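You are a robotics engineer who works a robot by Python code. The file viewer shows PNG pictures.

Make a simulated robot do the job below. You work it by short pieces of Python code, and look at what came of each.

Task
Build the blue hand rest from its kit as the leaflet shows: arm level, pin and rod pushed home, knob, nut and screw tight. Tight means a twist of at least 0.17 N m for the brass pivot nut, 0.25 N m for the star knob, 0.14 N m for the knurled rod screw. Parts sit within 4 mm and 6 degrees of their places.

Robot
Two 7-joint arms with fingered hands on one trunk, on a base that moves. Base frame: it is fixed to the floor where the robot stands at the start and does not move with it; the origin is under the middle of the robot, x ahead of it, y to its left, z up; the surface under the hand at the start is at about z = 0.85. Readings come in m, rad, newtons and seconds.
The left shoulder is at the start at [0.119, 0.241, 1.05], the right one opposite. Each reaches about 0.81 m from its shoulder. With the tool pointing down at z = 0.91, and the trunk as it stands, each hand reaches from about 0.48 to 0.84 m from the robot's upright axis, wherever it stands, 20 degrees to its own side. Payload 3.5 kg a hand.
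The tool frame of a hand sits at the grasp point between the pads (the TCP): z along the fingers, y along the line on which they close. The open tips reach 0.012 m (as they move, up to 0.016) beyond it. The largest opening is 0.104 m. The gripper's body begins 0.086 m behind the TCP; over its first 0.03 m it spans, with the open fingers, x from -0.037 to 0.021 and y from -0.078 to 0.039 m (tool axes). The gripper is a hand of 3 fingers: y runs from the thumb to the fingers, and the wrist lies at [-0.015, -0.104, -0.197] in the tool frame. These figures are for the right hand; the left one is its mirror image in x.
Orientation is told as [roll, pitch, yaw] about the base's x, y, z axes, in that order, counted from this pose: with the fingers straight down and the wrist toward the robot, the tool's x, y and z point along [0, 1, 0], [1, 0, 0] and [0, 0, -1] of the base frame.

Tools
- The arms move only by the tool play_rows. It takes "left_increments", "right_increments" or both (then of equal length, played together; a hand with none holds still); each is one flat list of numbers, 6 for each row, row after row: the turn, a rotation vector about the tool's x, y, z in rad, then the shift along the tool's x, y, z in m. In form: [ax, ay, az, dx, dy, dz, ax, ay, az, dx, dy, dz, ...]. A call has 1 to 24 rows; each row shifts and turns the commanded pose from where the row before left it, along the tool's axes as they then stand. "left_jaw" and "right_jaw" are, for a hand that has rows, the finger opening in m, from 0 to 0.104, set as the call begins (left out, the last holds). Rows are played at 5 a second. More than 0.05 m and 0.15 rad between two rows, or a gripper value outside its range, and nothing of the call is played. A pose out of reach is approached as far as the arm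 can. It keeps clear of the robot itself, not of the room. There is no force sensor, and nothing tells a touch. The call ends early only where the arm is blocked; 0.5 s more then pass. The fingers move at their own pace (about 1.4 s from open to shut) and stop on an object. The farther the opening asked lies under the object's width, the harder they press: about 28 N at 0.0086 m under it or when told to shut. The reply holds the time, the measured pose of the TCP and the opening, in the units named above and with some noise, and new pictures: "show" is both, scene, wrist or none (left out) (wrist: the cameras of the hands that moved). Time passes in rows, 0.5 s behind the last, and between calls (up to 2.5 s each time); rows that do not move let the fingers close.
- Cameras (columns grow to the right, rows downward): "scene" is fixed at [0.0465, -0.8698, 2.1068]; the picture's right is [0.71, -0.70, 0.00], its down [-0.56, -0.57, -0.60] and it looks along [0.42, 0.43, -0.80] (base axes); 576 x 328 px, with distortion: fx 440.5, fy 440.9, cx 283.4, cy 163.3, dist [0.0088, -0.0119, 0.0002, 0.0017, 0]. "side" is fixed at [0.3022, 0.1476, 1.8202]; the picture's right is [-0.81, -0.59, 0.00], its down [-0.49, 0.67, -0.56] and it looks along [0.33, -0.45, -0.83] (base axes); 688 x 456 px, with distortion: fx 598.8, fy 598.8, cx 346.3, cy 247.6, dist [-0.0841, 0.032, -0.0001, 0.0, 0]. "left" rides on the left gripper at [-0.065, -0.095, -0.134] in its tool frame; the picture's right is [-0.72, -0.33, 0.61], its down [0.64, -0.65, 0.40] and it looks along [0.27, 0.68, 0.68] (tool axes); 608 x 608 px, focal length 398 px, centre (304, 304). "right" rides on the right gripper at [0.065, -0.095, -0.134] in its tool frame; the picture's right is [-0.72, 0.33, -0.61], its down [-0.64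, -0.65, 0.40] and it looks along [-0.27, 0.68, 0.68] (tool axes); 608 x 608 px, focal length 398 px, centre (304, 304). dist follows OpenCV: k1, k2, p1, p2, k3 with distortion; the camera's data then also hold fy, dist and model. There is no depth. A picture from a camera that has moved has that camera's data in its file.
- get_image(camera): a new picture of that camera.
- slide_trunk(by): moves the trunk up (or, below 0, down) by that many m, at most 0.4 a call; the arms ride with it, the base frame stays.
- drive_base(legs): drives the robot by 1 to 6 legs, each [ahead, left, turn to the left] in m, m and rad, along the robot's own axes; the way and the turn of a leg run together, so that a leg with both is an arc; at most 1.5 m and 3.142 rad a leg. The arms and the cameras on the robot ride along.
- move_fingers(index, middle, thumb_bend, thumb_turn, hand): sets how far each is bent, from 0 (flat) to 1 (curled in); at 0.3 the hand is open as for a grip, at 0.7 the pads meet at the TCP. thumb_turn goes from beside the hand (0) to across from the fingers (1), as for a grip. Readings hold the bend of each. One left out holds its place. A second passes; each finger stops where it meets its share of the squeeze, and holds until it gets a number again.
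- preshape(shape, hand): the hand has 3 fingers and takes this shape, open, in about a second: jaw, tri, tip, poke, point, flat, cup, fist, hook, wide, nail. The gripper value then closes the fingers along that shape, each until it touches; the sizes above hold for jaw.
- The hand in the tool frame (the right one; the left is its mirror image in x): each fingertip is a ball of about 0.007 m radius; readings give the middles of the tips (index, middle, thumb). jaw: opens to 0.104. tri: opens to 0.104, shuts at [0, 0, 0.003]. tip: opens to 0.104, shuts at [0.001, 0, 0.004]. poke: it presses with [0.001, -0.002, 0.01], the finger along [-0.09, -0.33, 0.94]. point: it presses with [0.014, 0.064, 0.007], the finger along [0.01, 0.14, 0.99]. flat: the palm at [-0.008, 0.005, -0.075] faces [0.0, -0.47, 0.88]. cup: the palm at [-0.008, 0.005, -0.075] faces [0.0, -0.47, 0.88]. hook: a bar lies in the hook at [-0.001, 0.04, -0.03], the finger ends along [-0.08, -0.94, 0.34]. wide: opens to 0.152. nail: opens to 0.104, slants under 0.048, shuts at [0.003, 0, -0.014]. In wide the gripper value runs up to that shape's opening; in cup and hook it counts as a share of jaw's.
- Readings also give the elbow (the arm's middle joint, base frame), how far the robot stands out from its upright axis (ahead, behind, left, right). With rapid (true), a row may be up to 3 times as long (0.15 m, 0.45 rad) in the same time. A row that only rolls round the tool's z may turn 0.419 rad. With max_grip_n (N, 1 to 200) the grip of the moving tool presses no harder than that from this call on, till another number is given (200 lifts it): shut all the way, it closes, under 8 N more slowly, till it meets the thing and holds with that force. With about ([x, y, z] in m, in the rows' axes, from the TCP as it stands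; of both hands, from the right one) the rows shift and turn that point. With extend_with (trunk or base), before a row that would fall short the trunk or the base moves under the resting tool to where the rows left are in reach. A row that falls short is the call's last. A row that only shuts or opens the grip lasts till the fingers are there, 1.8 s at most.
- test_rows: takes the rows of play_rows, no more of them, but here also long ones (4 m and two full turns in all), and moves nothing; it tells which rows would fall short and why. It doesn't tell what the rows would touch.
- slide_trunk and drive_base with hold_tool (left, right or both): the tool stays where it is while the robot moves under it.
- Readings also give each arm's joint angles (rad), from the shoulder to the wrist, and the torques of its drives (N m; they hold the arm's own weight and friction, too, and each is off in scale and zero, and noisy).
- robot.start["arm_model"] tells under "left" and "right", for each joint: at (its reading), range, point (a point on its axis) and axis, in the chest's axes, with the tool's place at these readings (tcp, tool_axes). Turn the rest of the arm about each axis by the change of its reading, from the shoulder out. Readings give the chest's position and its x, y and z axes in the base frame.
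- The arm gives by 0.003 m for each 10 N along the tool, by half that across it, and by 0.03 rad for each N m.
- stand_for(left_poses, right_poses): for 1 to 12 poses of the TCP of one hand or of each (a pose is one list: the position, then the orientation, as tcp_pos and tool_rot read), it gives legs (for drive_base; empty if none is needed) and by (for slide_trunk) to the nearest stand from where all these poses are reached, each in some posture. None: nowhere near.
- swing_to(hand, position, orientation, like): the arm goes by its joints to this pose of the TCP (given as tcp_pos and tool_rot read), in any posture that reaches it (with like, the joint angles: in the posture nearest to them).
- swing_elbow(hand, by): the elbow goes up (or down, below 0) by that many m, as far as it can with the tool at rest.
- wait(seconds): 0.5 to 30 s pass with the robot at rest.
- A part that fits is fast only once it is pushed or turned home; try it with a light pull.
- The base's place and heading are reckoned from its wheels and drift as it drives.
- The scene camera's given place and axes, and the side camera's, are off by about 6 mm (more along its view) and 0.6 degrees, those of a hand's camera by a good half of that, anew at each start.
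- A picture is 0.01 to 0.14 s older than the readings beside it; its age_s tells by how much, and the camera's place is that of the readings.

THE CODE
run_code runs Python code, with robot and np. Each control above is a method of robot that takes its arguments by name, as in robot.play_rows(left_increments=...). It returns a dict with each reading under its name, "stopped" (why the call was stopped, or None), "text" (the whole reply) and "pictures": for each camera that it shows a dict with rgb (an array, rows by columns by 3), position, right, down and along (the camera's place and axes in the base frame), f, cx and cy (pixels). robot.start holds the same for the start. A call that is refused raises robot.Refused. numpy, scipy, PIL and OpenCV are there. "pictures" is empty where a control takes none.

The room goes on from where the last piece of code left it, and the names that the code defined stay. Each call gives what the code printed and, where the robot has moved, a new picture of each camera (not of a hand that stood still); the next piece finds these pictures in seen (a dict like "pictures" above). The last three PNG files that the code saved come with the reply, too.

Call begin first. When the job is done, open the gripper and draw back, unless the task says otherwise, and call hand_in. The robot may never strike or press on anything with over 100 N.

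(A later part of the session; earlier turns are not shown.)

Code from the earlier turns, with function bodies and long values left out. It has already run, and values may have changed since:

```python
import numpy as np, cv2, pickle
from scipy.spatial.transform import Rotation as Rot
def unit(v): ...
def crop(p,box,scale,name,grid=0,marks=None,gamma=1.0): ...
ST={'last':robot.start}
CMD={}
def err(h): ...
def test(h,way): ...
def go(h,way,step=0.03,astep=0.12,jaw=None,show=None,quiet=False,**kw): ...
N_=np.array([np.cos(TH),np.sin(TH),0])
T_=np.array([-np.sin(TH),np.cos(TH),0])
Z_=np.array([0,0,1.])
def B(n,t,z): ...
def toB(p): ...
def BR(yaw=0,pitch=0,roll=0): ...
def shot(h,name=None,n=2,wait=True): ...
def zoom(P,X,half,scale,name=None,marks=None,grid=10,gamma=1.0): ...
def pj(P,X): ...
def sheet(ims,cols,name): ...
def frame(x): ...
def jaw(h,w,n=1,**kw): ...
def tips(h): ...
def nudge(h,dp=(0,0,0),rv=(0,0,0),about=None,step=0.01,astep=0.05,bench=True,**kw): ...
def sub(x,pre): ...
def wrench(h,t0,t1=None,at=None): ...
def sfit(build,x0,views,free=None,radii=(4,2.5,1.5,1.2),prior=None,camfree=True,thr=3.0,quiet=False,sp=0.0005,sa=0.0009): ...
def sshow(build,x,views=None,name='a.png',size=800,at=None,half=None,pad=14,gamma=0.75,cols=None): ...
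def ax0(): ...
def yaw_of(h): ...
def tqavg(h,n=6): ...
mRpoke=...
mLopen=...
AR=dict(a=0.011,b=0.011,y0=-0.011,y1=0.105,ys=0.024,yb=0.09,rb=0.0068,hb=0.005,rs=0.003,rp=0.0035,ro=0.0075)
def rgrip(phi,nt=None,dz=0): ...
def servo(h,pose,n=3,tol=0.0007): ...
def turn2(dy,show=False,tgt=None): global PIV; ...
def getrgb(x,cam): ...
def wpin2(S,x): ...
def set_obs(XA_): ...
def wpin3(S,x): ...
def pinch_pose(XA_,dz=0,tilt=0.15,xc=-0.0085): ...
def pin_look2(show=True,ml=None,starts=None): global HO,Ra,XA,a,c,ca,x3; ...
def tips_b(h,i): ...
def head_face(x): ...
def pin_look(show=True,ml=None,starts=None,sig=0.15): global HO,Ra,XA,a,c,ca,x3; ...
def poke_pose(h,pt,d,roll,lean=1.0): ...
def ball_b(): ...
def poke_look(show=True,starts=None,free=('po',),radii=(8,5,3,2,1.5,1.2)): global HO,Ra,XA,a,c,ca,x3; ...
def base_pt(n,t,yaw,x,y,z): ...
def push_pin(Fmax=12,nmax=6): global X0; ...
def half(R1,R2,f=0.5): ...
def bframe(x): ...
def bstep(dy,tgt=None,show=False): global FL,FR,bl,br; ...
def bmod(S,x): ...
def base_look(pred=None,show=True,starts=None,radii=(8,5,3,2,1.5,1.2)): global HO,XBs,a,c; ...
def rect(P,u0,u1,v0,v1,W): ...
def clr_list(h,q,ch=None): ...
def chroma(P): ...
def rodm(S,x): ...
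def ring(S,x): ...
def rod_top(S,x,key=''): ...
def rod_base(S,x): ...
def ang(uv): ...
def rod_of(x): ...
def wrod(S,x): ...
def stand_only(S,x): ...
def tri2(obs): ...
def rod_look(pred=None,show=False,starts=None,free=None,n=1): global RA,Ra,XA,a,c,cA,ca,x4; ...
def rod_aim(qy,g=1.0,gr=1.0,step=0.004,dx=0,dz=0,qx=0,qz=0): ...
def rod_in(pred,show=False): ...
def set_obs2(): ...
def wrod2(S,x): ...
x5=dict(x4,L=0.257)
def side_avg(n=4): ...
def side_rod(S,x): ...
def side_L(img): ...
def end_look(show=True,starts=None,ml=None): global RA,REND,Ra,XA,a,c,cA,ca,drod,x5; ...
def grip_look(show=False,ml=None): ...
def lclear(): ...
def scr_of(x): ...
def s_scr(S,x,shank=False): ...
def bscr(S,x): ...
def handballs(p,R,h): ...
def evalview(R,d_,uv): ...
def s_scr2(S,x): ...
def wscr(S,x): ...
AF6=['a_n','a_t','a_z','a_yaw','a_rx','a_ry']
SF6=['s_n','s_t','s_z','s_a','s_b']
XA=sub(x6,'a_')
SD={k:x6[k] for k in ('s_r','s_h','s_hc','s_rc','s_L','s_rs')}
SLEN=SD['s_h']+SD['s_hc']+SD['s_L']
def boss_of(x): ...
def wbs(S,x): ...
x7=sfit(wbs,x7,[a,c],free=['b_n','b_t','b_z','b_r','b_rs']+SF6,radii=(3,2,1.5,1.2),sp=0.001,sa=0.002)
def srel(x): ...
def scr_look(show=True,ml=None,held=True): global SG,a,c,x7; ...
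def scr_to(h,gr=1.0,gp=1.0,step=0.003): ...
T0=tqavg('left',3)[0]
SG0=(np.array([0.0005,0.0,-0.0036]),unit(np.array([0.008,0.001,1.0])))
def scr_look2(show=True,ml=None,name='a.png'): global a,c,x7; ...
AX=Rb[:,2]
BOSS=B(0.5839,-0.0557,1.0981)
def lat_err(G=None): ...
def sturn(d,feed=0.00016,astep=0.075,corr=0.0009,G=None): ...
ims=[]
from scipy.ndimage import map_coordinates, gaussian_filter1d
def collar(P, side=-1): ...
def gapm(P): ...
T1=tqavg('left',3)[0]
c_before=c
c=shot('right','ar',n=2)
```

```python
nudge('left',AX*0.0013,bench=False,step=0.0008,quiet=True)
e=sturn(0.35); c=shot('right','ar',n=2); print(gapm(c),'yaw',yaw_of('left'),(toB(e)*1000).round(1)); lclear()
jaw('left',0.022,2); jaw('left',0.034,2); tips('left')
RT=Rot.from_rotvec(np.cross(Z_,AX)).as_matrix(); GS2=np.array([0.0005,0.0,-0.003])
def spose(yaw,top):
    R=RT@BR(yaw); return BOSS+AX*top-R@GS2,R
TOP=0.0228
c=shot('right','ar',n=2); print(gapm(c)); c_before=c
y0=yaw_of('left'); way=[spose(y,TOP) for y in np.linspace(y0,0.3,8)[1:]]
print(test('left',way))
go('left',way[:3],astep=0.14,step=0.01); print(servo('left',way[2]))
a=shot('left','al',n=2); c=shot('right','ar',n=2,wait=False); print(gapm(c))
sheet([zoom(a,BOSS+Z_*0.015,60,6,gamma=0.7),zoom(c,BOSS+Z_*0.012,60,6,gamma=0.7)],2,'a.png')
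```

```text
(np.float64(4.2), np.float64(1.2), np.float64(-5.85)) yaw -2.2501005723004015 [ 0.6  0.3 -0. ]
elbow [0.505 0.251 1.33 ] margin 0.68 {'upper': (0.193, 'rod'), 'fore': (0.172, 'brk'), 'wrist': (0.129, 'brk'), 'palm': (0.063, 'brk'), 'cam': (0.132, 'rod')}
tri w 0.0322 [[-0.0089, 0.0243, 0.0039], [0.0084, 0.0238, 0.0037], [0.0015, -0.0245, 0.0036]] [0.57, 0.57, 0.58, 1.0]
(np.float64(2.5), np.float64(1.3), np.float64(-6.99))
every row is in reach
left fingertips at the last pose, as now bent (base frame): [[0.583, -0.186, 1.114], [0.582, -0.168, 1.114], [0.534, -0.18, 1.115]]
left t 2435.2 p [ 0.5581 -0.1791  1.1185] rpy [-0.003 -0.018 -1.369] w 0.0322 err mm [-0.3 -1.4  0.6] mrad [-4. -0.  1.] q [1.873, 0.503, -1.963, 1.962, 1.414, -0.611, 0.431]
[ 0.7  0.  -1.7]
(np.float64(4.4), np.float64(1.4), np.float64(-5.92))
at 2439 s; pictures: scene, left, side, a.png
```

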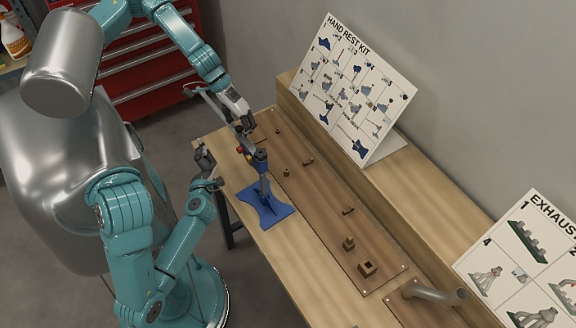

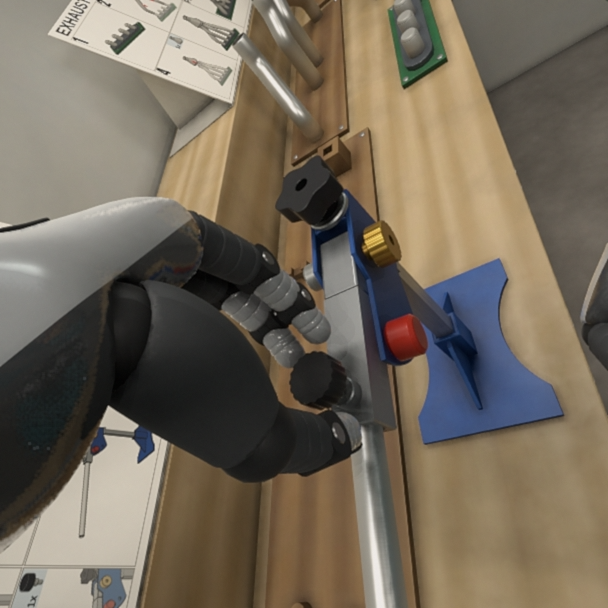

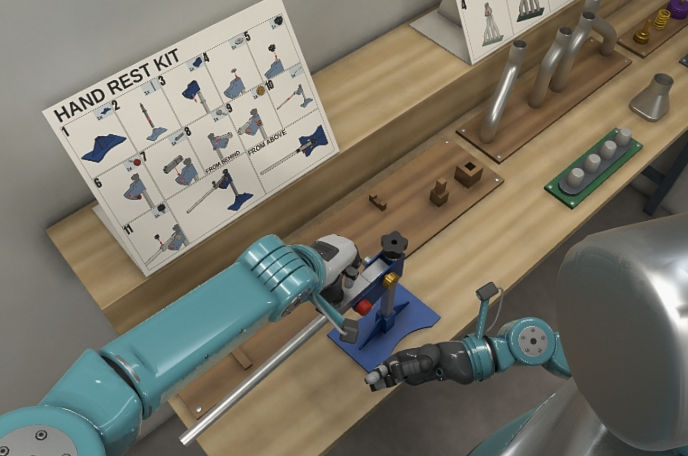

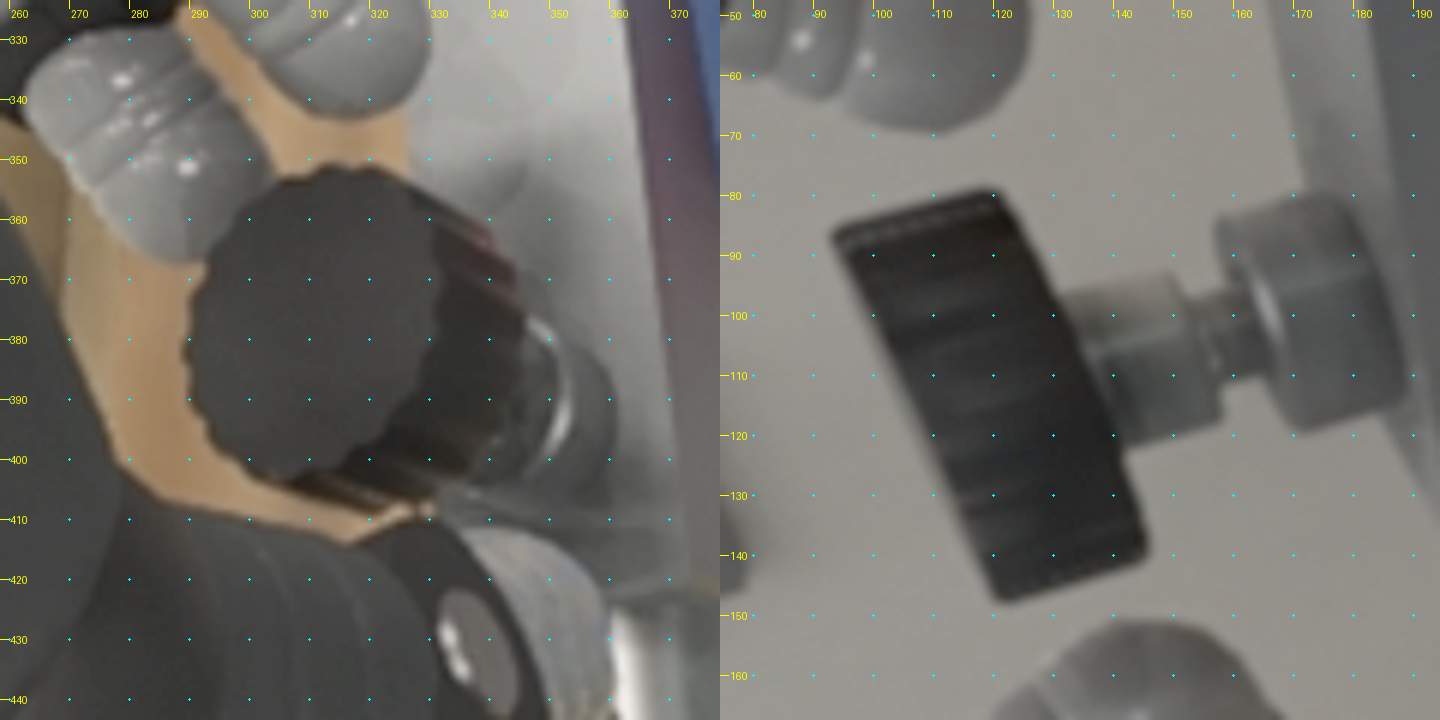

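```python
import contextlib, io
def s_meas(show=False,side=True):
    global a,c,x7,BOSS,TOP
    a=shot('left','al',n=2); c=shot('right','ar',n=2,wait=False); a['mask']=mLopen; c['mask']=mRpoke
    bb=toB(BOSS); tt=toB(BOSS+AX*TOP); x=dict(x7)
    x.update(b_n=bb[0],b_t=bb[1],b_z=bb[2],s_n=tt[0],s_t=tt[1],s_z=tt[2],s_a=0.003,s_b=-0.014)
    pr={'b_z':(1.0981,0.001),'s_a':(0.003,0.02),'s_b':(-0.014,0.02)}
    x7=sfit(wbs,x,[a,c],free=['b_n','b_t','b_z']+SF6,radii=(5,3,2,1.5,1.2),sp=0.0008,sa=0.0015,prior=pr,quiet=True)
    tip,dd=srel(x7); TOP=tip[2]+SLEN
    # place of the screw as the left camera has it
    xl=sfit(s_scr2,x7,[a],free=['s_n','s_t'],radii=(3,2,1.2),camfree=False,quiet=True)
    top=scr_of(xl)[0]; BOSS=top-AX*TOP; BOSS[2]=0.7*BOSS[2]+0.3*1.0981
    s_='depth %.2f gap %.2f lat %s dir %s boss %s'%(-tip[2]*1000,(SD['s_L']+tip[2])*1000,(tip[:2]*1000).round(1),dd[:2].round(3),toB(BOSS).round(4))
    if side:
        with contextlib.redirect_stdout(io.StringIO()): sl=side_L(side_avg(3))
        s_+=' rod L %.4f n %.4f t %.4f yaw %.4f'%(sl['L'],sl['n'],sl['t'],sl['yaw'])
    print(s_)
    if show: sshow(wbs,x7,[a,c],'a.png',size=700,at=BOSS+Z_*0.012,half=0.03)
def s_goto(y1,tol=0.0008):
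    y0=yaw_of('left'); n=max(1,int(np.ceil(abs(y1-y0)/0.37)))
    go('left',[spose(y,TOP) for y in np.linspace(y0,y1,n+1)[1:]],astep=0.13,step=0.01,quiet=True)
    return servo('left',spose(y1,TOP),n=3,tol=tol)
def s_open():
    jaw('left',0.022,2); jaw('left',0.034,2)
def s_close(force=12,ask=0.011):
    jaw('left',0.025,1); jaw('left',ask,3,max_grip_n=force)
SLOG=[]
def s_turns(segs,base=None,lim=0.2,keep=None):
    out=[]
    for k,d in enumerate(segs):
        e=sturn(d,G=GS2,astep=0.09,corr=0.001)
        t_=tqavg('left',2)[0]; r=ST['last']; tp=np.array(r['left_fingertips'])
        w=wrench('left',base[k]['tq'],t_,at=BOSS+AX*TOP) if base else np.zeros(6)
        P=shot('left',n=1,wait=False)
        out.append(dict(yaw=yaw_of('left'),tq=t_,tips=tp,P=P))
        print('  yaw %.2f lat %s twist %.2f F %s x %s w %.4f'%(yaw_of('left'),(toB(e)[:2]*1000).round(1),-w[5],w[:3].round(1),(tp[:,0]*1000).round(1),r['left_width']))
        if abs(tp[2,0])>0.0035 or r['left_width']<0.0115 or np.linalg.norm(e)>0.003 or -w[5]>lim: print('STOP'); SLOG.append(out); return False
    SLOG.append(out); return True
s_meas(show=True)
print(s_goto(0.3)); lclear()
s_close(); tips('left')
SEG=[0.425]*6
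ok=s_turns(SEG)
```

```text
depth 3.07 gap 4.47 lat [-1.7 -1.5] dir [-0.029 -0.02 ] boss [ 0.5828 -0.0569  1.0985] rod L 0.2615 n 0.5727 t -0.0409 yaw 0.0463
[-0.5 -0.5  0.2]
elbow [0.508 0.198 1.392] margin 0.38 {'upper': (0.249, 'rod'), 'fore': (0.166, 'knob'), 'wrist': (0.131, 'brk'), 'palm': (0.065, 'brk'), 'cam': (0.103, 'knob')}
tri w 0.0186 [[-0.0087, 0.014, 0.0037], [0.0084, 0.0151, 0.0034], [-0.0006, -0.0156, 0.0023]] [0.64, 0.64, 0.63, 1.0]
  yaw -0.12 lat [-0.7 -1.2] twist -0.00 F [0. 0. 0.] x [-8.7  8.4  0.1] w 0.0185
  yaw -0.55 lat [-0.5 -1.2] twist -0.00 F [0. 0. 0.] x [-8.1  8.8  0.1] w 0.0150
  yaw -0.97 lat [-0.9  0.9] twist -0.00 F [0. 0. 0.] x [-8.5  8.8  0.1] w 0.0166
  yaw -1.40 lat [-0.3 -0.9] twist -0.00 F [0. 0. 0.] x [-9.2  8.8  0.1] w 0.0161
  yaw -1.83 lat [-0.6 -0.6] twist -0.00 F [0. 0. 0.] x [-7.2  9.3  0.1] w 0.0167
  yaw -2.25 lat [-0.9  0.3] twist -0.00 F [0. 0. 0.] x [-8.8  8.1  0.1] w 0.0166
at 2464 s; pictures: scene, left, side, a.png
```

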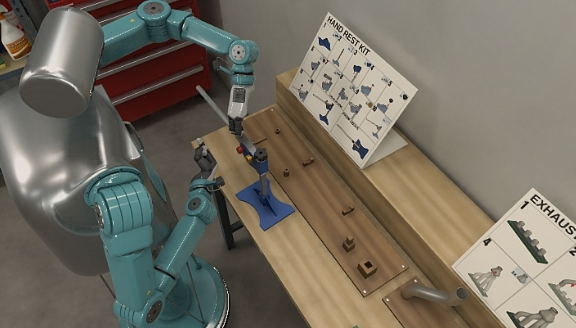

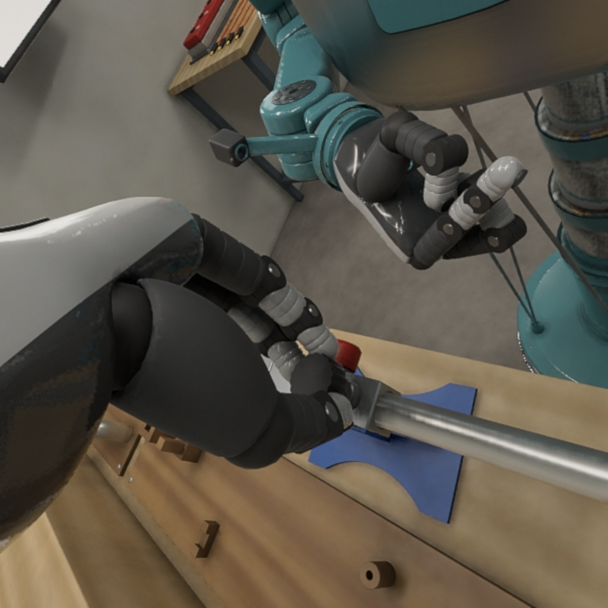

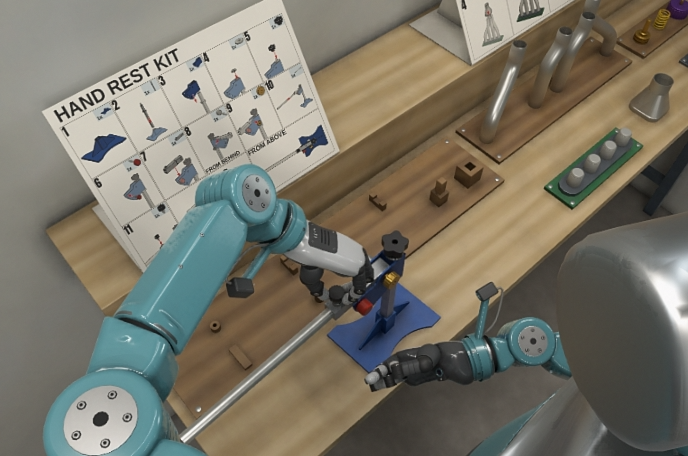

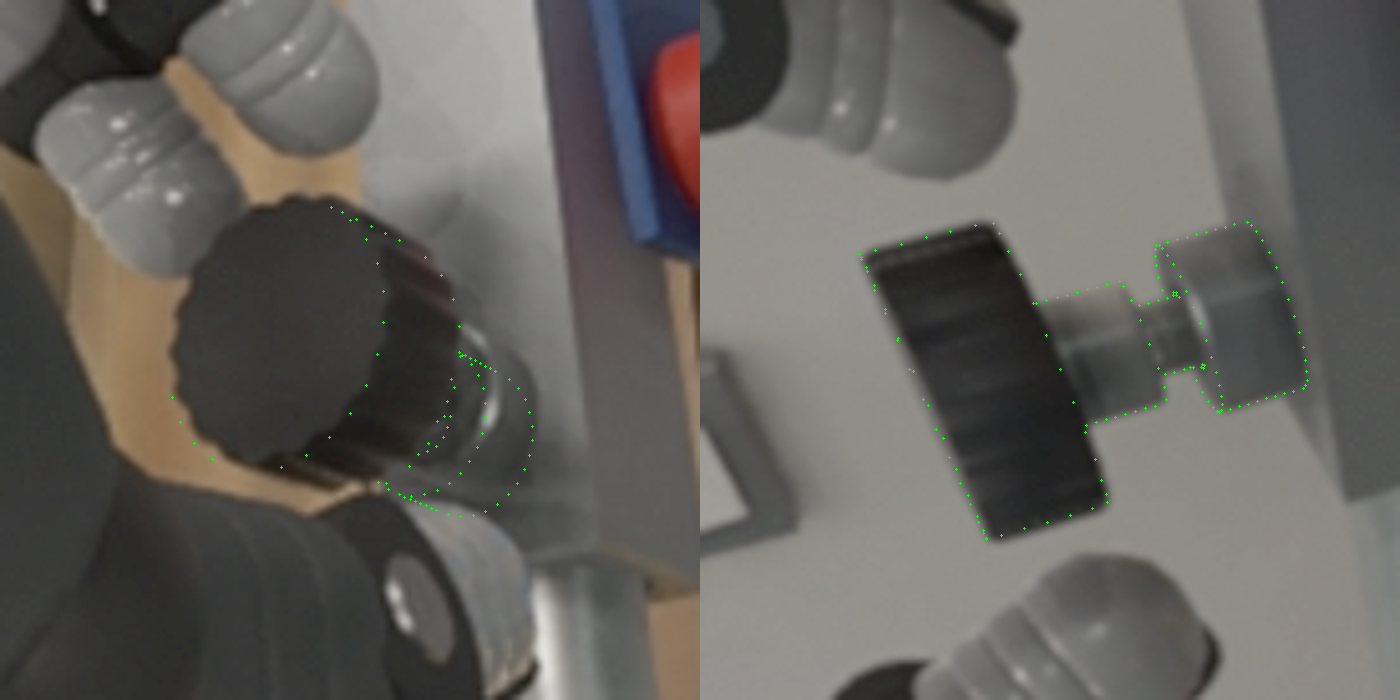

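```python
BASE=SLOG[-1]
s_open(); print(s_goto(-1.15))
print(type(mLopen),getattr(mLopen,'shape',None),getattr(mLopen,'dtype',None),mLopen[300,100],mLopen[50,500])
import cv2
mLs=np.array(mLopen).copy(); val=mLopen[50,500]
m=np.zeros((608,608),np.uint8); cv2.fillPoly(m,[np.array([(305,347),(335,347),(372,360),(372,402),(330,404),(312,408),(286,402),(284,378),(296,366)])],1)
mLs[m>0]=val
def wco(S,x):
    c_,R=boss_of(x); d=unit(-R[:,2]+N_*x['s_a']+T_*x['s_b']); top=c_-d*(x['gap']+SD['s_h']+SD['s_hc'])
    S.cyl(c_,c_-R[:,2]*AR['hb'],0.0068,nl=8,nc=32,crease=True)
    S.cyl(top,top+d*SD['s_h'],x['s_r'],nl=6,nc=48,crease=True)
    S.cyl(top+d*SD['s_h'],top+d*(SD['s_h']+SD['s_hc']),SD['s_rc'],nl=8,nc=20,caps=(0,1))
    S.cyl(top+d*(SD['s_h']+SD['s_hc']),c_,SD['s_rs'],nl=4,nc=14,caps=(0,0))
x8=dict(b_n=0.5839,b_t=-0.0557,b_z=1.0981,b_rx=-0.014,b_ry=-0.003,gap=0.0042,s_a=0.0,s_b=0.0,s_r=0.0111)
def s_meas(show=False,side=True):
    global a,c,x8,BOSS,TOP
    a=shot('left','al',n=2); c=shot('right','ar',n=2,wait=False); a['mask']=mLs; c['mask']=mRpoke
    x8=sfit(wco,x8,[a,c],free=['b_n','b_t','b_z','gap','s_a','s_b'],radii=(5,3,2,1.5,1.2),sp=0.0008,sa=0.0015,prior={'b_z':(1.0981,0.001),'s_a':(0,0.015),'s_b':(0,0.015)},quiet=True)
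    TOP=x8['gap']+SD['s_h']+SD['s_hc']
    xl=sfit(wco,x8,[a],free=['b_n','b_t'],radii=(3,2,1.2),camfree=False,quiet=True)
    BOSS=0.5*(B(xl['b_n'],xl['b_t'],xl['b_z'])+B(x8['b_n'],x8['b_t'],x8['b_z']))
    s_='gap %.2f tilt %.3f %.3f boss %s left-only %.4f %.4f'%(x8['gap']*1000,x8['s_a'],x8['s_b'],np.round([x8['b_n'],x8['b_t'],x8['b_z']],4),xl['b_n'],xl['b_t'])
    if side:
        with contextlib.redirect_stdout(io.StringIO()): sl=side_L(side_avg(3))
        s_+=' rod end t %.4f n %.4f'%(sl['t']+sl['L']*np.cos(sl['yaw']),sl['n']-sl['L']*np.sin(sl['yaw']))
    print(s_)
    if show: sshow(wco,x8,[a,c],'a.png',size=700,at=BOSS+Z_*0.012,half=0.03)
s_meas(show=True)
```

```text
[ 1.  -1.3  0.3]
<class 'numpy.ndarray'> (608, 608) uint8 0 255
gap 3.77 tilt -0.010 -0.016 boss [ 0.5835 -0.0567  1.0979] left-only 0.5832 -0.0570 rod end t 0.2202 n 0.5599
at 2472 s; pictures: scene, left, side, a.png
```

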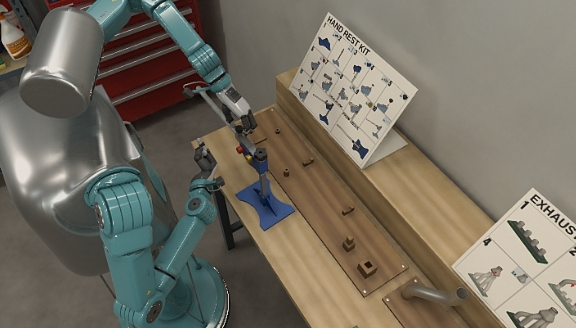

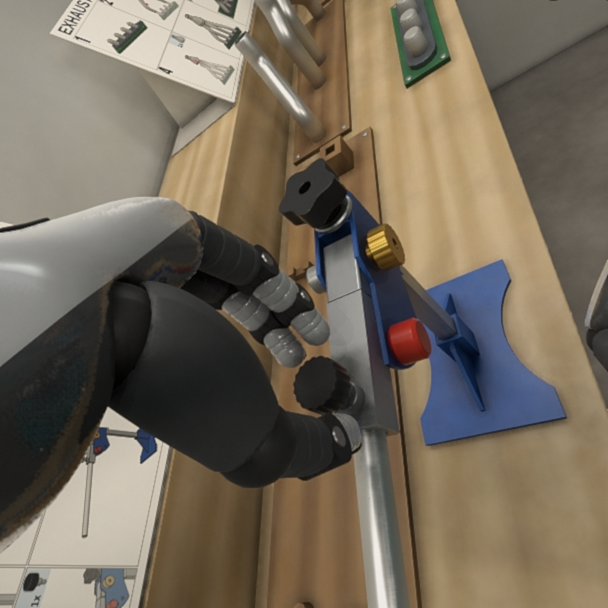

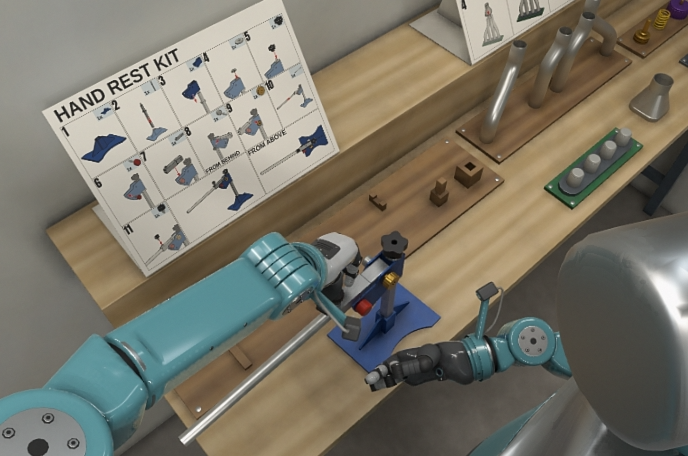

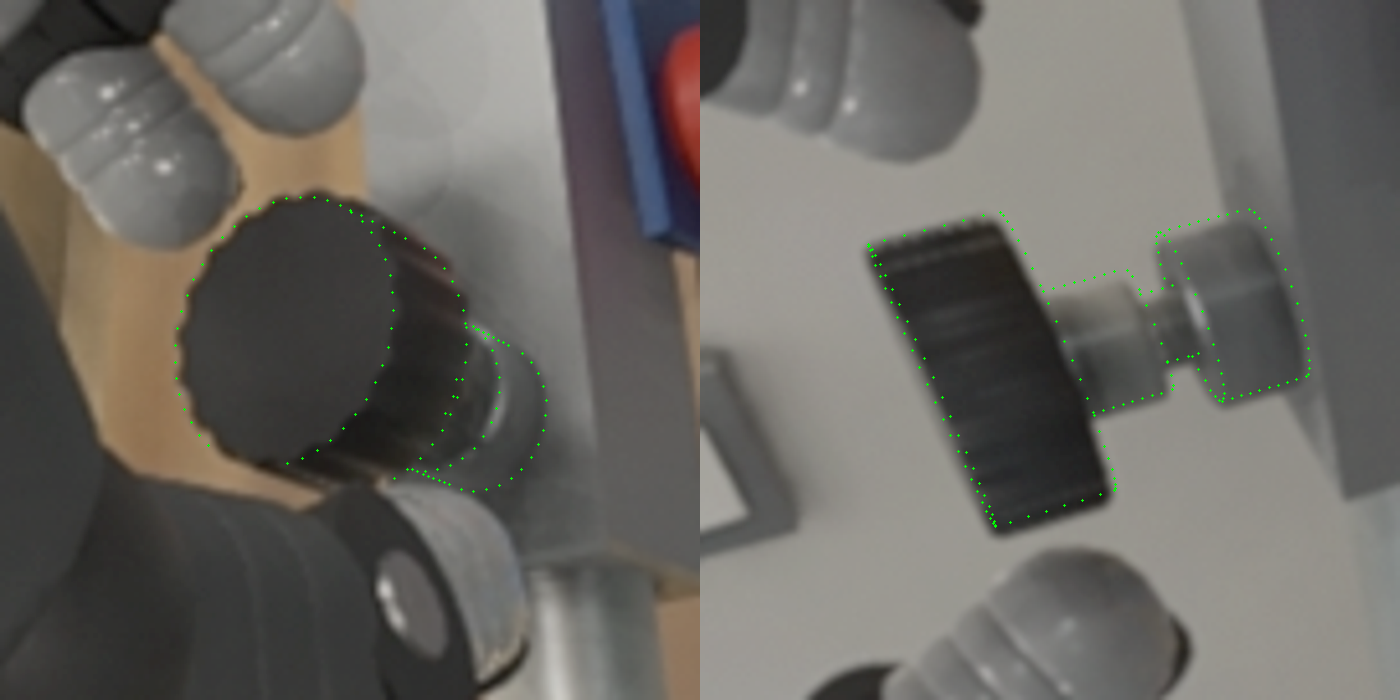

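```python
def s_cycle(force=12,ask=0.011,lim=0.16):
    b0=BOSS.copy()
    s_goto(0.3); s_close(force,ask)
    if not (0.0125<ST['last']['left_width']<0.021): print('odd width',ST['last']['left_width']); return False
    ok=s_turns(SEG,BASE,lim=lim)
    if not ok: return False
    s_open(); s_goto(-1.15); s_meas()
    return np.linalg.norm(BOSS-b0)<0.0025
for i in range(2):
    if not s_cycle(): print('halt'); break
sshow(wco,x8,None,'a.png',size=700,at=BOSS+Z_*0.012,half=0.03)
```

```text
yaw -0.12 lat [-0.3  0.3] twist -0.06 F [ 0.7 -0.8 -2.5] x [-8.6  9.2 -0.1] w 0.0147
  yaw -0.55 lat [0.5 0.2] twist -0.19 F [0.9 0.  0.7] x [-8.6  9.2  1.6] w 0.0151
  yaw -0.97 lat [-0.5 -0.6] twist -0.03 F [ 0.6 -0.4  0.1] x [-8.   7.9  0.2] w 0.0148
  yaw -1.40 lat [-1.7  0.3] twist 0.05 F [0.5 3.  0.5] x [-7.8  8.7  0.7] w 0.0155
  yaw -1.83 lat [-1.2  0. ] twist 0.14 F [ 1.1  0.3 -0.7] x [-7.8  8.7  0.7] w 0.0154
  yaw -2.25 lat [ 0.5 -1.1] twist 0.16 F [ 1.3 -0.7  1. ] x [-9.   8.7  0.7] w 0.0163
gap 3.40 tilt -0.015 -0.023 boss [ 0.5846 -0.0566  1.0976] left-only 0.5838 -0.0571 rod end t 0.2106 n 0.5629
  yaw -0.12 lat [1.5 0.1] twist 0.03 F [ 2.   1.  -1.2] x [-8.9  9.1  0.2] w 0.0148
  yaw -0.55 lat [-0.2 -0.7] twist 0.01 F [3.5 2.5 0.5] x [-8.9  9.1  0.2] w 0.0144
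  yaw -0.97 lat [-1.5 -0.4] twist 0.17 F [2.9 2.2 0.4] x [-8.4  8.3  1.2] w 0.0168
STOP
halt
at 2520 s; pictures: scene, left, side, a.png
```

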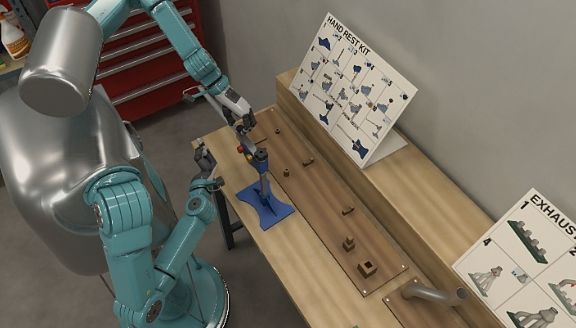

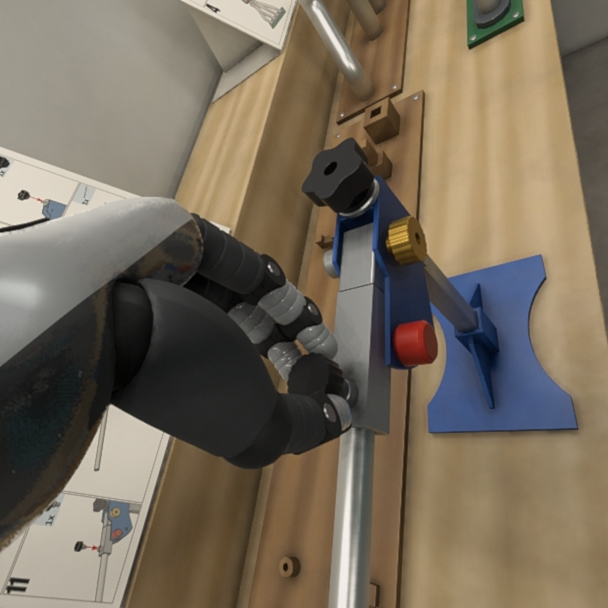

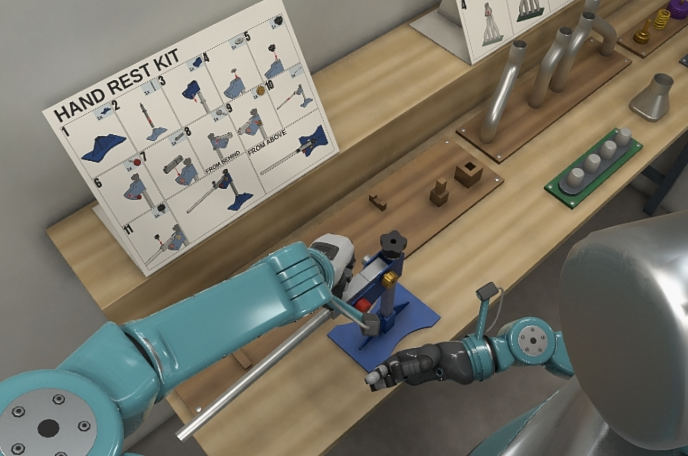

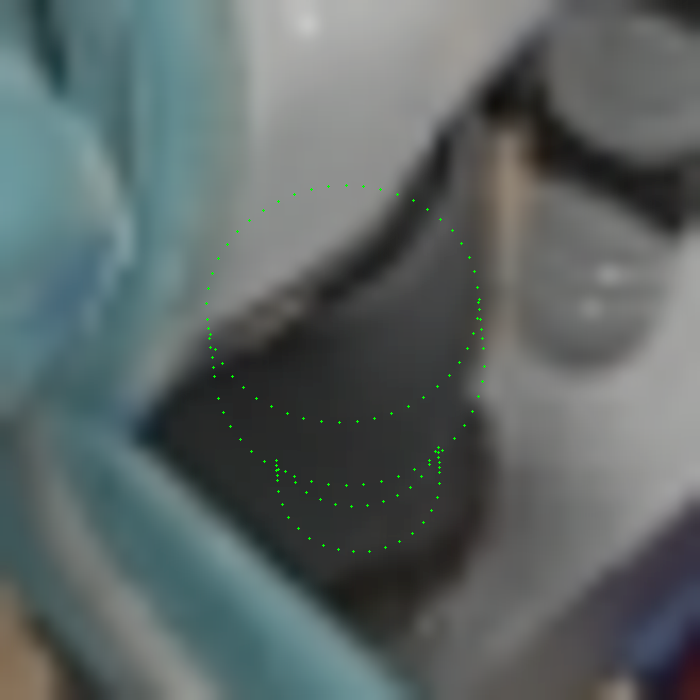

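```python
s_open(); print(s_goto(-1.15)); s_meas(side=False); sshow(wco,x8,None,'b.png',size=600,at=BOSS+Z_*0.012,half=0.03)
def stand_fit(show=True,free=('po','dx','dz')):
    global x5,XA
    x5=sfit(wrod2,x5,[a,c],free=AF6+list(free),radii=(6,4,2.5,1.5,1.2),sp=0.001,sa=0.002)
    XA=sub(x5,'a_')
    if show: sshow(wrod2,x5,None,'a.png',size=900,at=frame(XA)[0]+T_*0.07,half=0.09)
stand_fit()
img=side_avg(4); print(side_L(img))
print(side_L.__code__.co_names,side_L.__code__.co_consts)
```

```text
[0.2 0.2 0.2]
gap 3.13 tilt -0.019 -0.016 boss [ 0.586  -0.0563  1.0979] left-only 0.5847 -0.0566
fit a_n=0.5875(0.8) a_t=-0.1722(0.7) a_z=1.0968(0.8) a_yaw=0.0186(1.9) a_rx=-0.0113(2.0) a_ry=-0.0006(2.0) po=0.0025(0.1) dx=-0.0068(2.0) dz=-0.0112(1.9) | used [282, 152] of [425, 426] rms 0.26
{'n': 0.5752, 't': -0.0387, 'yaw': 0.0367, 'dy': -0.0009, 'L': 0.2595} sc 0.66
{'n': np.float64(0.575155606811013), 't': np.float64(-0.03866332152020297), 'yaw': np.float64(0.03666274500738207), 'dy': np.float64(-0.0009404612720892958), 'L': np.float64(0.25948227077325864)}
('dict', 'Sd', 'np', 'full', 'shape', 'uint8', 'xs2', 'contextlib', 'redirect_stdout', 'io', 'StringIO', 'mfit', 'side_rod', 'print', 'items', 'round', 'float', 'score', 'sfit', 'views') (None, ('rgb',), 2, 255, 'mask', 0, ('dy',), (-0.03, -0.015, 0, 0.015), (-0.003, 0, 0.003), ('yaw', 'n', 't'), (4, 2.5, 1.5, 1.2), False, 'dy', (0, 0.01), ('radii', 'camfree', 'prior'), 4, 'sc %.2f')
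at 2526 s; pictures: scene, left, side, b.png, a.png
```

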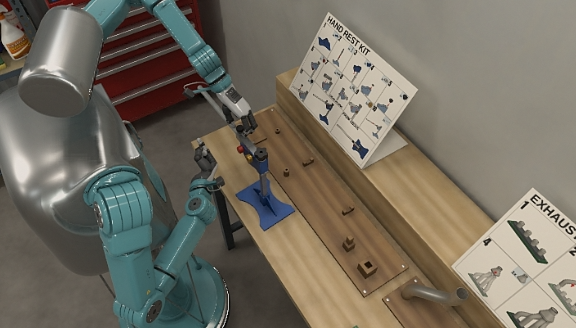

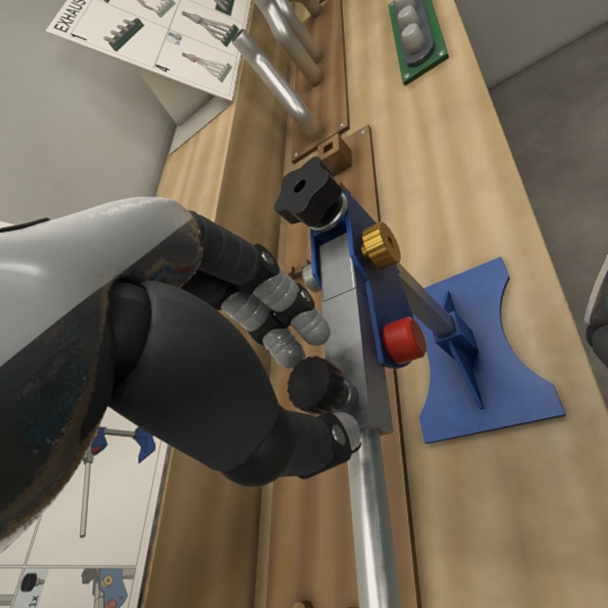

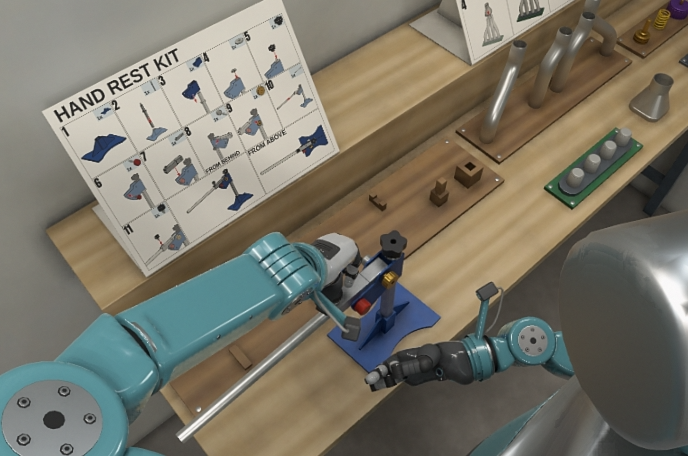

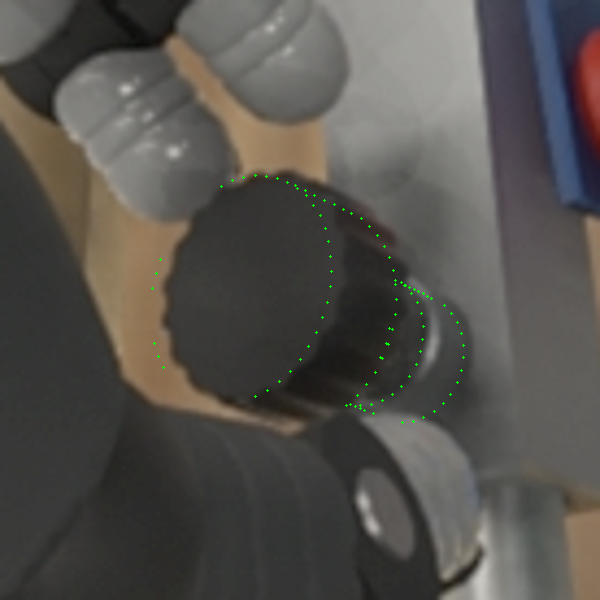

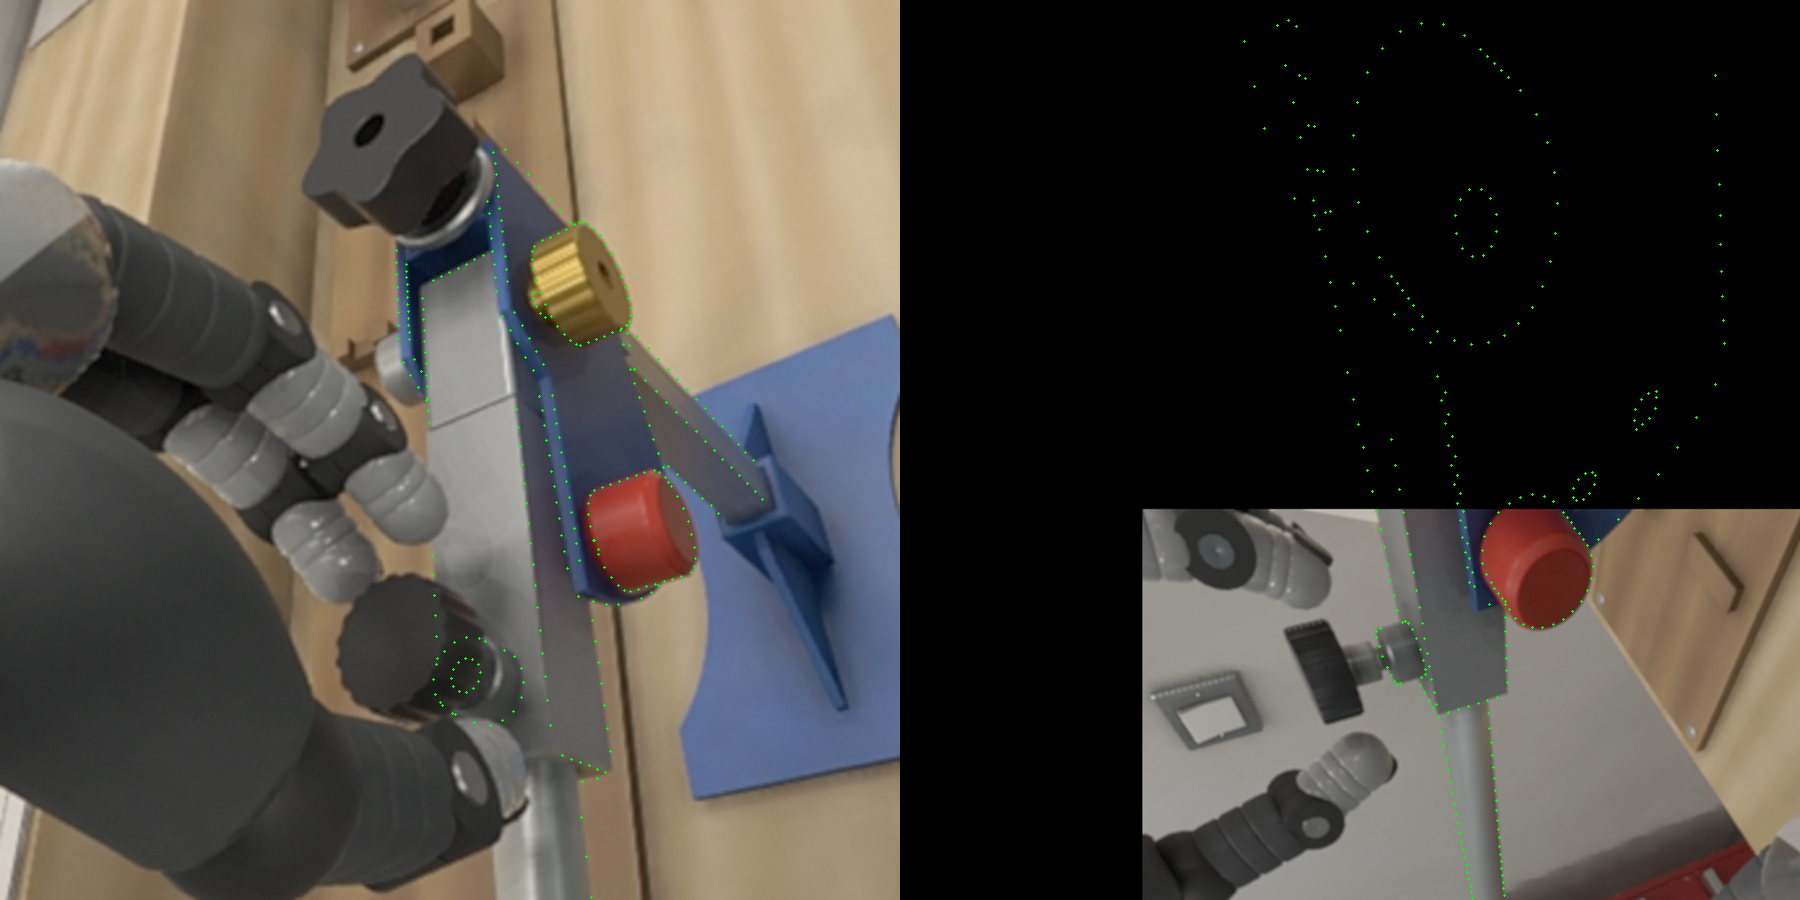

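```python
def avg_base(logs):
    out=[]
    for k in range(6):
        L=[l[k]['tq'] for l in logs if len(l)>k]; out.append(dict(tq=np.mean(L,0)))
    return out
BASE=avg_base(SLOG)
GAPS=[x8['gap']]
def s_cycle(force=12,ask=0.011,lim=0.28):
    b0=BOSS.copy()
    s_goto(0.3); s_close(force,ask)
    if not (0.0125<ST['last']['left_width']<0.021): print('odd width',ST['last']['left_width']); return False
    ok=s_turns(SEG,BASE,lim=lim)
    if not ok: return False
    s_open(); s_goto(-1.15); s_meas(side=False); GAPS.append(x8['gap'])
    return np.linalg.norm(BOSS-b0)<0.0025 and GAPS[-2]-GAPS[-1]>0.0002
for i in range(2):
    if not s_cycle(): print('halt'); break
sheet([crop(o['P'],(280,335,370,425),3,None,gamma=0.5) for l in SLOG[-2:] for o in l],6,'a.png')
print(side_L(side_avg(3)))
```

```text
yaw -0.12 lat [ 0.4 -1.2] twist 0.02 F [ 2.5 -0.4 -0.6] x [-9.7  7.7 -0.5] w 0.0195
  yaw -0.55 lat [-0.3  0.3] twist 0.07 F [ 2.5 -1.2 -2.3] x [-8.1  7.7 -0.5] w 0.0198
  yaw -0.97 lat [-1.1 -0.3] twist 0.16 F [ 2.3 -1.9 -1.5] x [-8.1  7.7 -0.5] w 0.0196
  yaw -1.40 lat [ 0.4 -0.1] twist 0.02 F [ 0.5 -0.4  0.4] x [-7.6  9.5 -0.7] w 0.0185
  yaw -1.83 lat [-0.5  0.2] twist 0.19 F [ 1.8 -1.2 -0.6] x [-7.6  9.5  0.3] w 0.0177
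  yaw -2.25 lat [-0.4  0.3] twist 0.11 F [1.6 0.5 1. ] x [-7.6  9.5  0.3] w 0.0180
gap 2.76 tilt -0.015 -0.019 boss [ 0.5854 -0.0566  1.0976] left-only 0.5848 -0.0569
  yaw -0.12 lat [-0.9  1.2] twist 0.08 F [2.4 1.9 0.5] x [-8.3  9.1 -0.2] w 0.0167
  yaw -0.55 lat [-1.2  0.4] twist 0.09 F [1.6 2.7 1.2] x [-8.6  7.6  0.6] w 0.0148
  yaw -0.97 lat [-0.8  0.3] twist 0.06 F [3.4 2.2 0.9] x [-8.6  9.4  0.4] w 0.0169
  yaw -1.40 lat [-1.3 -0.4] twist 0.11 F [ 2.5  0.  -0.2] x [-8.6  9.4  0.4] w 0.0171
  yaw -1.83 lat [-0.2 -0.5] twist 0.03 F [ 1.4 -0.4  0.7] x [-7.8  9.4 -0.3] w 0.0166
  yaw -2.25 lat [-0.4 -0. ] twist 0.28 F [ 2.4 -1.3  0.8] x [-7.8  9.4 -0.3] w 0.0166
gap 2.39 tilt -0.015 -0.018 boss [ 0.5831 -0.056   1.0983] left-only 0.5820 -0.0563
halt
{'n': 0.5715, 't': -0.0307, 'yaw': 0.0605, 'dy': -0.0011, 'L': 0.2511} sc 0.72
{'n': np.float64(0.5715070571905945), 't': np.float64(-0.03065426855115603), 'yaw': np.float64(0.06052543031974619), 'dy': np.float64(-0.0010754964807465227), 'L': np.float64(0.251125618418961)}
at 2587 s; pictures: scene, side, a.png
```

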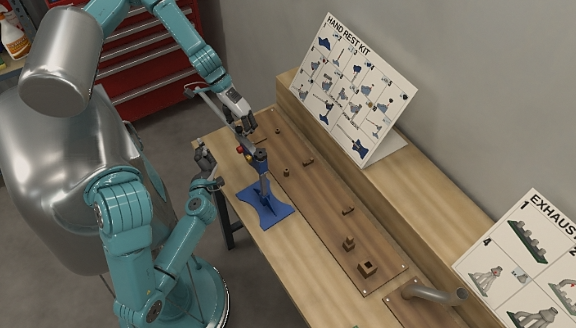

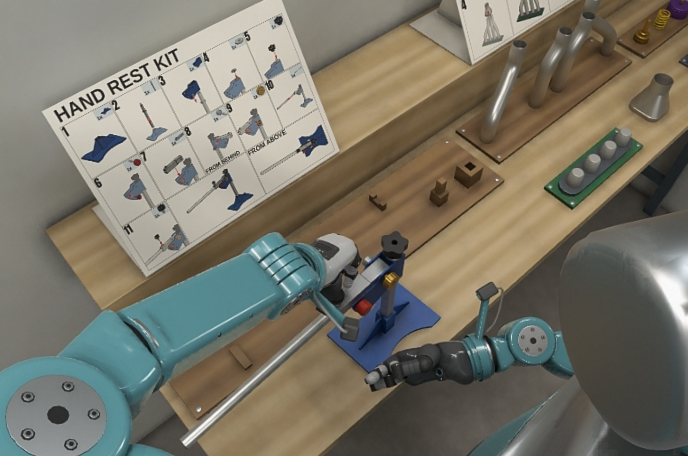

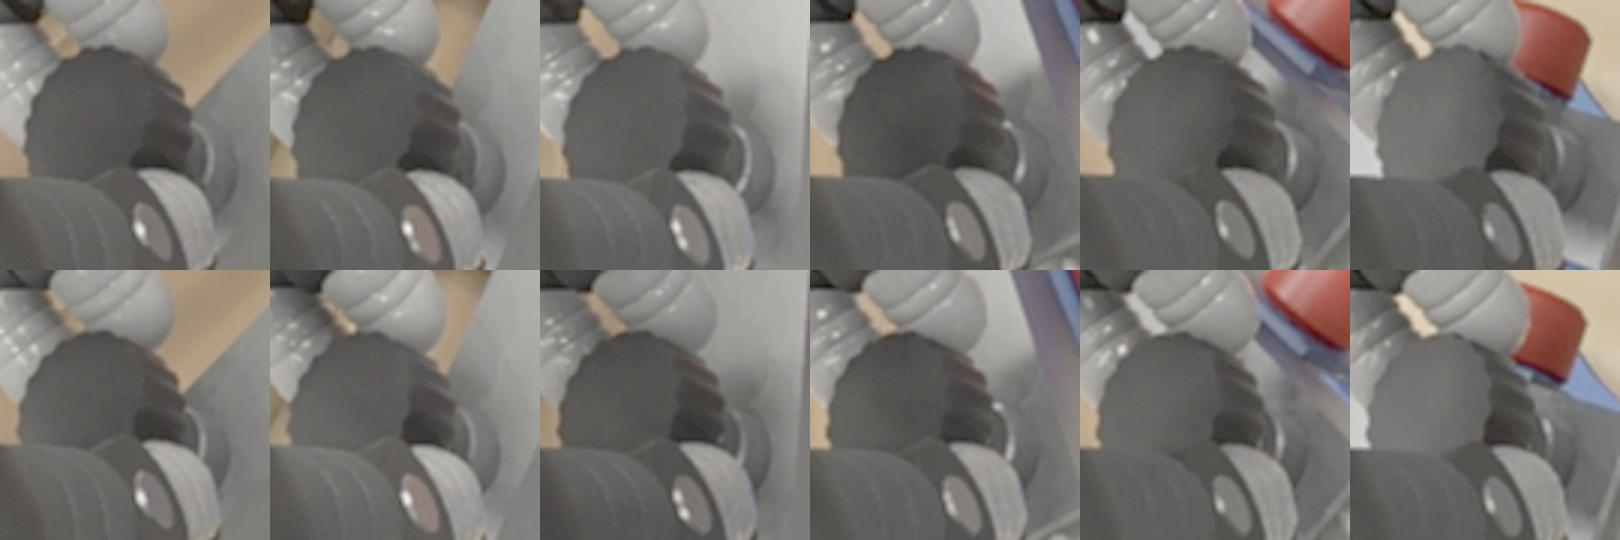

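```python
BASE=avg_base(SLOG)
def s_cycle(force=12,ask=0.011,lim=0.3):
    global BOSS
    s_goto(0.3); s_close(force,ask)
    if not (0.0125<ST['last']['left_width']<0.021): print('odd width',ST['last']['left_width']); return False
    BOSS=0.5*(BOSS+B(0.5838,-0.0566,1.098))
    ok=s_turns(SEG,BASE,lim=lim)
    if not ok: return False
    s_open(); s_goto(-1.15); s_meas(side=False); GAPS.append(x8['gap'])
    return np.linalg.norm(BOSS-B(0.5838,-0.0566,1.098))<0.0035 and GAPS[-2]-GAPS[-1]>0.0002
for i in range(3):
    if not s_cycle(): print('halt'); break
sheet([crop(o['P'],(280,335,370,425),3,None,gamma=0.5) for l in SLOG[-3:] for o in l],6,'a.png')
print(side_L(side_avg(3)))
```

```text
yaw -0.12 lat [0.4 1.1] twist -0.09 F [ 0.2  0.  -0.1] x [-8.2  9.4 -0.7] w 0.0160
  yaw -0.55 lat [-0.5 -1.2] twist -0.07 F [-1.2 -0.4  1.6] x [-9.   8.9 -0.7] w 0.0160
  yaw -0.97 lat [-1.1 -0.5] twist -0.02 F [-0.5 -1.8 -0.6] x [-9.   8.9 -0.7] w 0.0161
  yaw -1.40 lat [0.7 0.3] twist 0.25 F [ 0.3 -1.4  0.1] x [-9.   8.9 -0.7] w 0.0161
  yaw -1.83 lat [ 1.2 -0.4] twist 0.17 F [ 1.  -0.3  1.3] x [-9.   8.9 -0.9] w 0.0161
  yaw -2.25 lat [-0.7  0.2] twist -0.25 F [-2.1  2.3  0.7] x [-9.   8.9 -0.9] w 0.0161
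gap 1.94 tilt -0.016 -0.022 boss [ 0.5832 -0.0562  1.0976] left-only 0.5819 -0.0564
  yaw -0.12 lat [ 1.  -0.9] twist -0.04 F [ 0.4 -2.  -1.4] x [-9.6  8.2 -1.8] w 0.0194
  yaw -0.55 lat [-0.8 -0.2] twist 0.04 F [-0.2 -0.9 -1.2] x [-9.6  9.3 -0.4] w 0.0186
  yaw -0.97 lat [-0.8  0.8] twist -0.04 F [-0.3 -0.5 -0.4] x [-9.9  8.3  0.8] w 0.0175
  yaw -1.40 lat [ 0.2 -0.6] twist -0.09 F [-1.  -1.5  0.6] x [-9.9  8.9 -0.7] w 0.0173
  yaw -1.83 lat [0.1 0.3] twist -0.08 F [-1.  -0.9 -0.7] x [-9.9  8.9 -0.7] w 0.0172
  yaw -2.25 lat [-0.1 -0.3] twist -0.16 F [-1.3  0.8  0.4] x [-9.9  8.9 -0.2] w 0.0178
gap 1.39 tilt -0.020 -0.029 boss [ 0.5831 -0.0562  1.098 ] left-only 0.5824 -0.0567
  yaw -0.12 lat [1.  0.5] twist -0.01 F [-0.3 -0.4 -1.1] x [-9.2  9.5  0.7] w 0.0151
  yaw -0.55 lat [0.2 0.5] twist 0.00 F [-0.9 -0.5  0. ] x [-9.2  9.7 -1.2] w 0.0153
  yaw -0.97 lat [-0.6  2. ] twist 0.07 F [0.  1.1 0.6] x [-9.2  8.3 -0.6] w 0.0153
  yaw -1.40 lat [-0.2 -1.2] twist -0.09 F [-1.3 -0.3 -0.3] x [-9.2  9.6 -1. ] w 0.0156
  yaw -1.83 lat [-0.8  0.4] twist -0.03 F [-0.2 -0.4 -0.2] x [-9.2  8.   0.2] w 0.0155
  yaw -2.25 lat [-0.1  0.3] twist 0.07 F [0.6 0.  0. ] x [-9.2  8.   0.2] w 0.0155
gap 1.17 tilt -0.010 -0.018 boss [ 0.5836 -0.0564  1.098 ] left-only 0.5830 -0.0571
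{'n': 0.5722, 't': -0.038, 'yaw': 0.0633, 'dy': -0.0018, 'L': 0.2586} sc 0.71
{'n': np.float64(0.5722440188631295), 't': np.float64(-0.03803949396494225), 'yaw': np.float64(0.06331618066357621), 'dy': np.float64(-0.0017517140877401874), 'L': np.float64(0.2585852713686792)}
at 2685 s; pictures: scene, side, a.png
```

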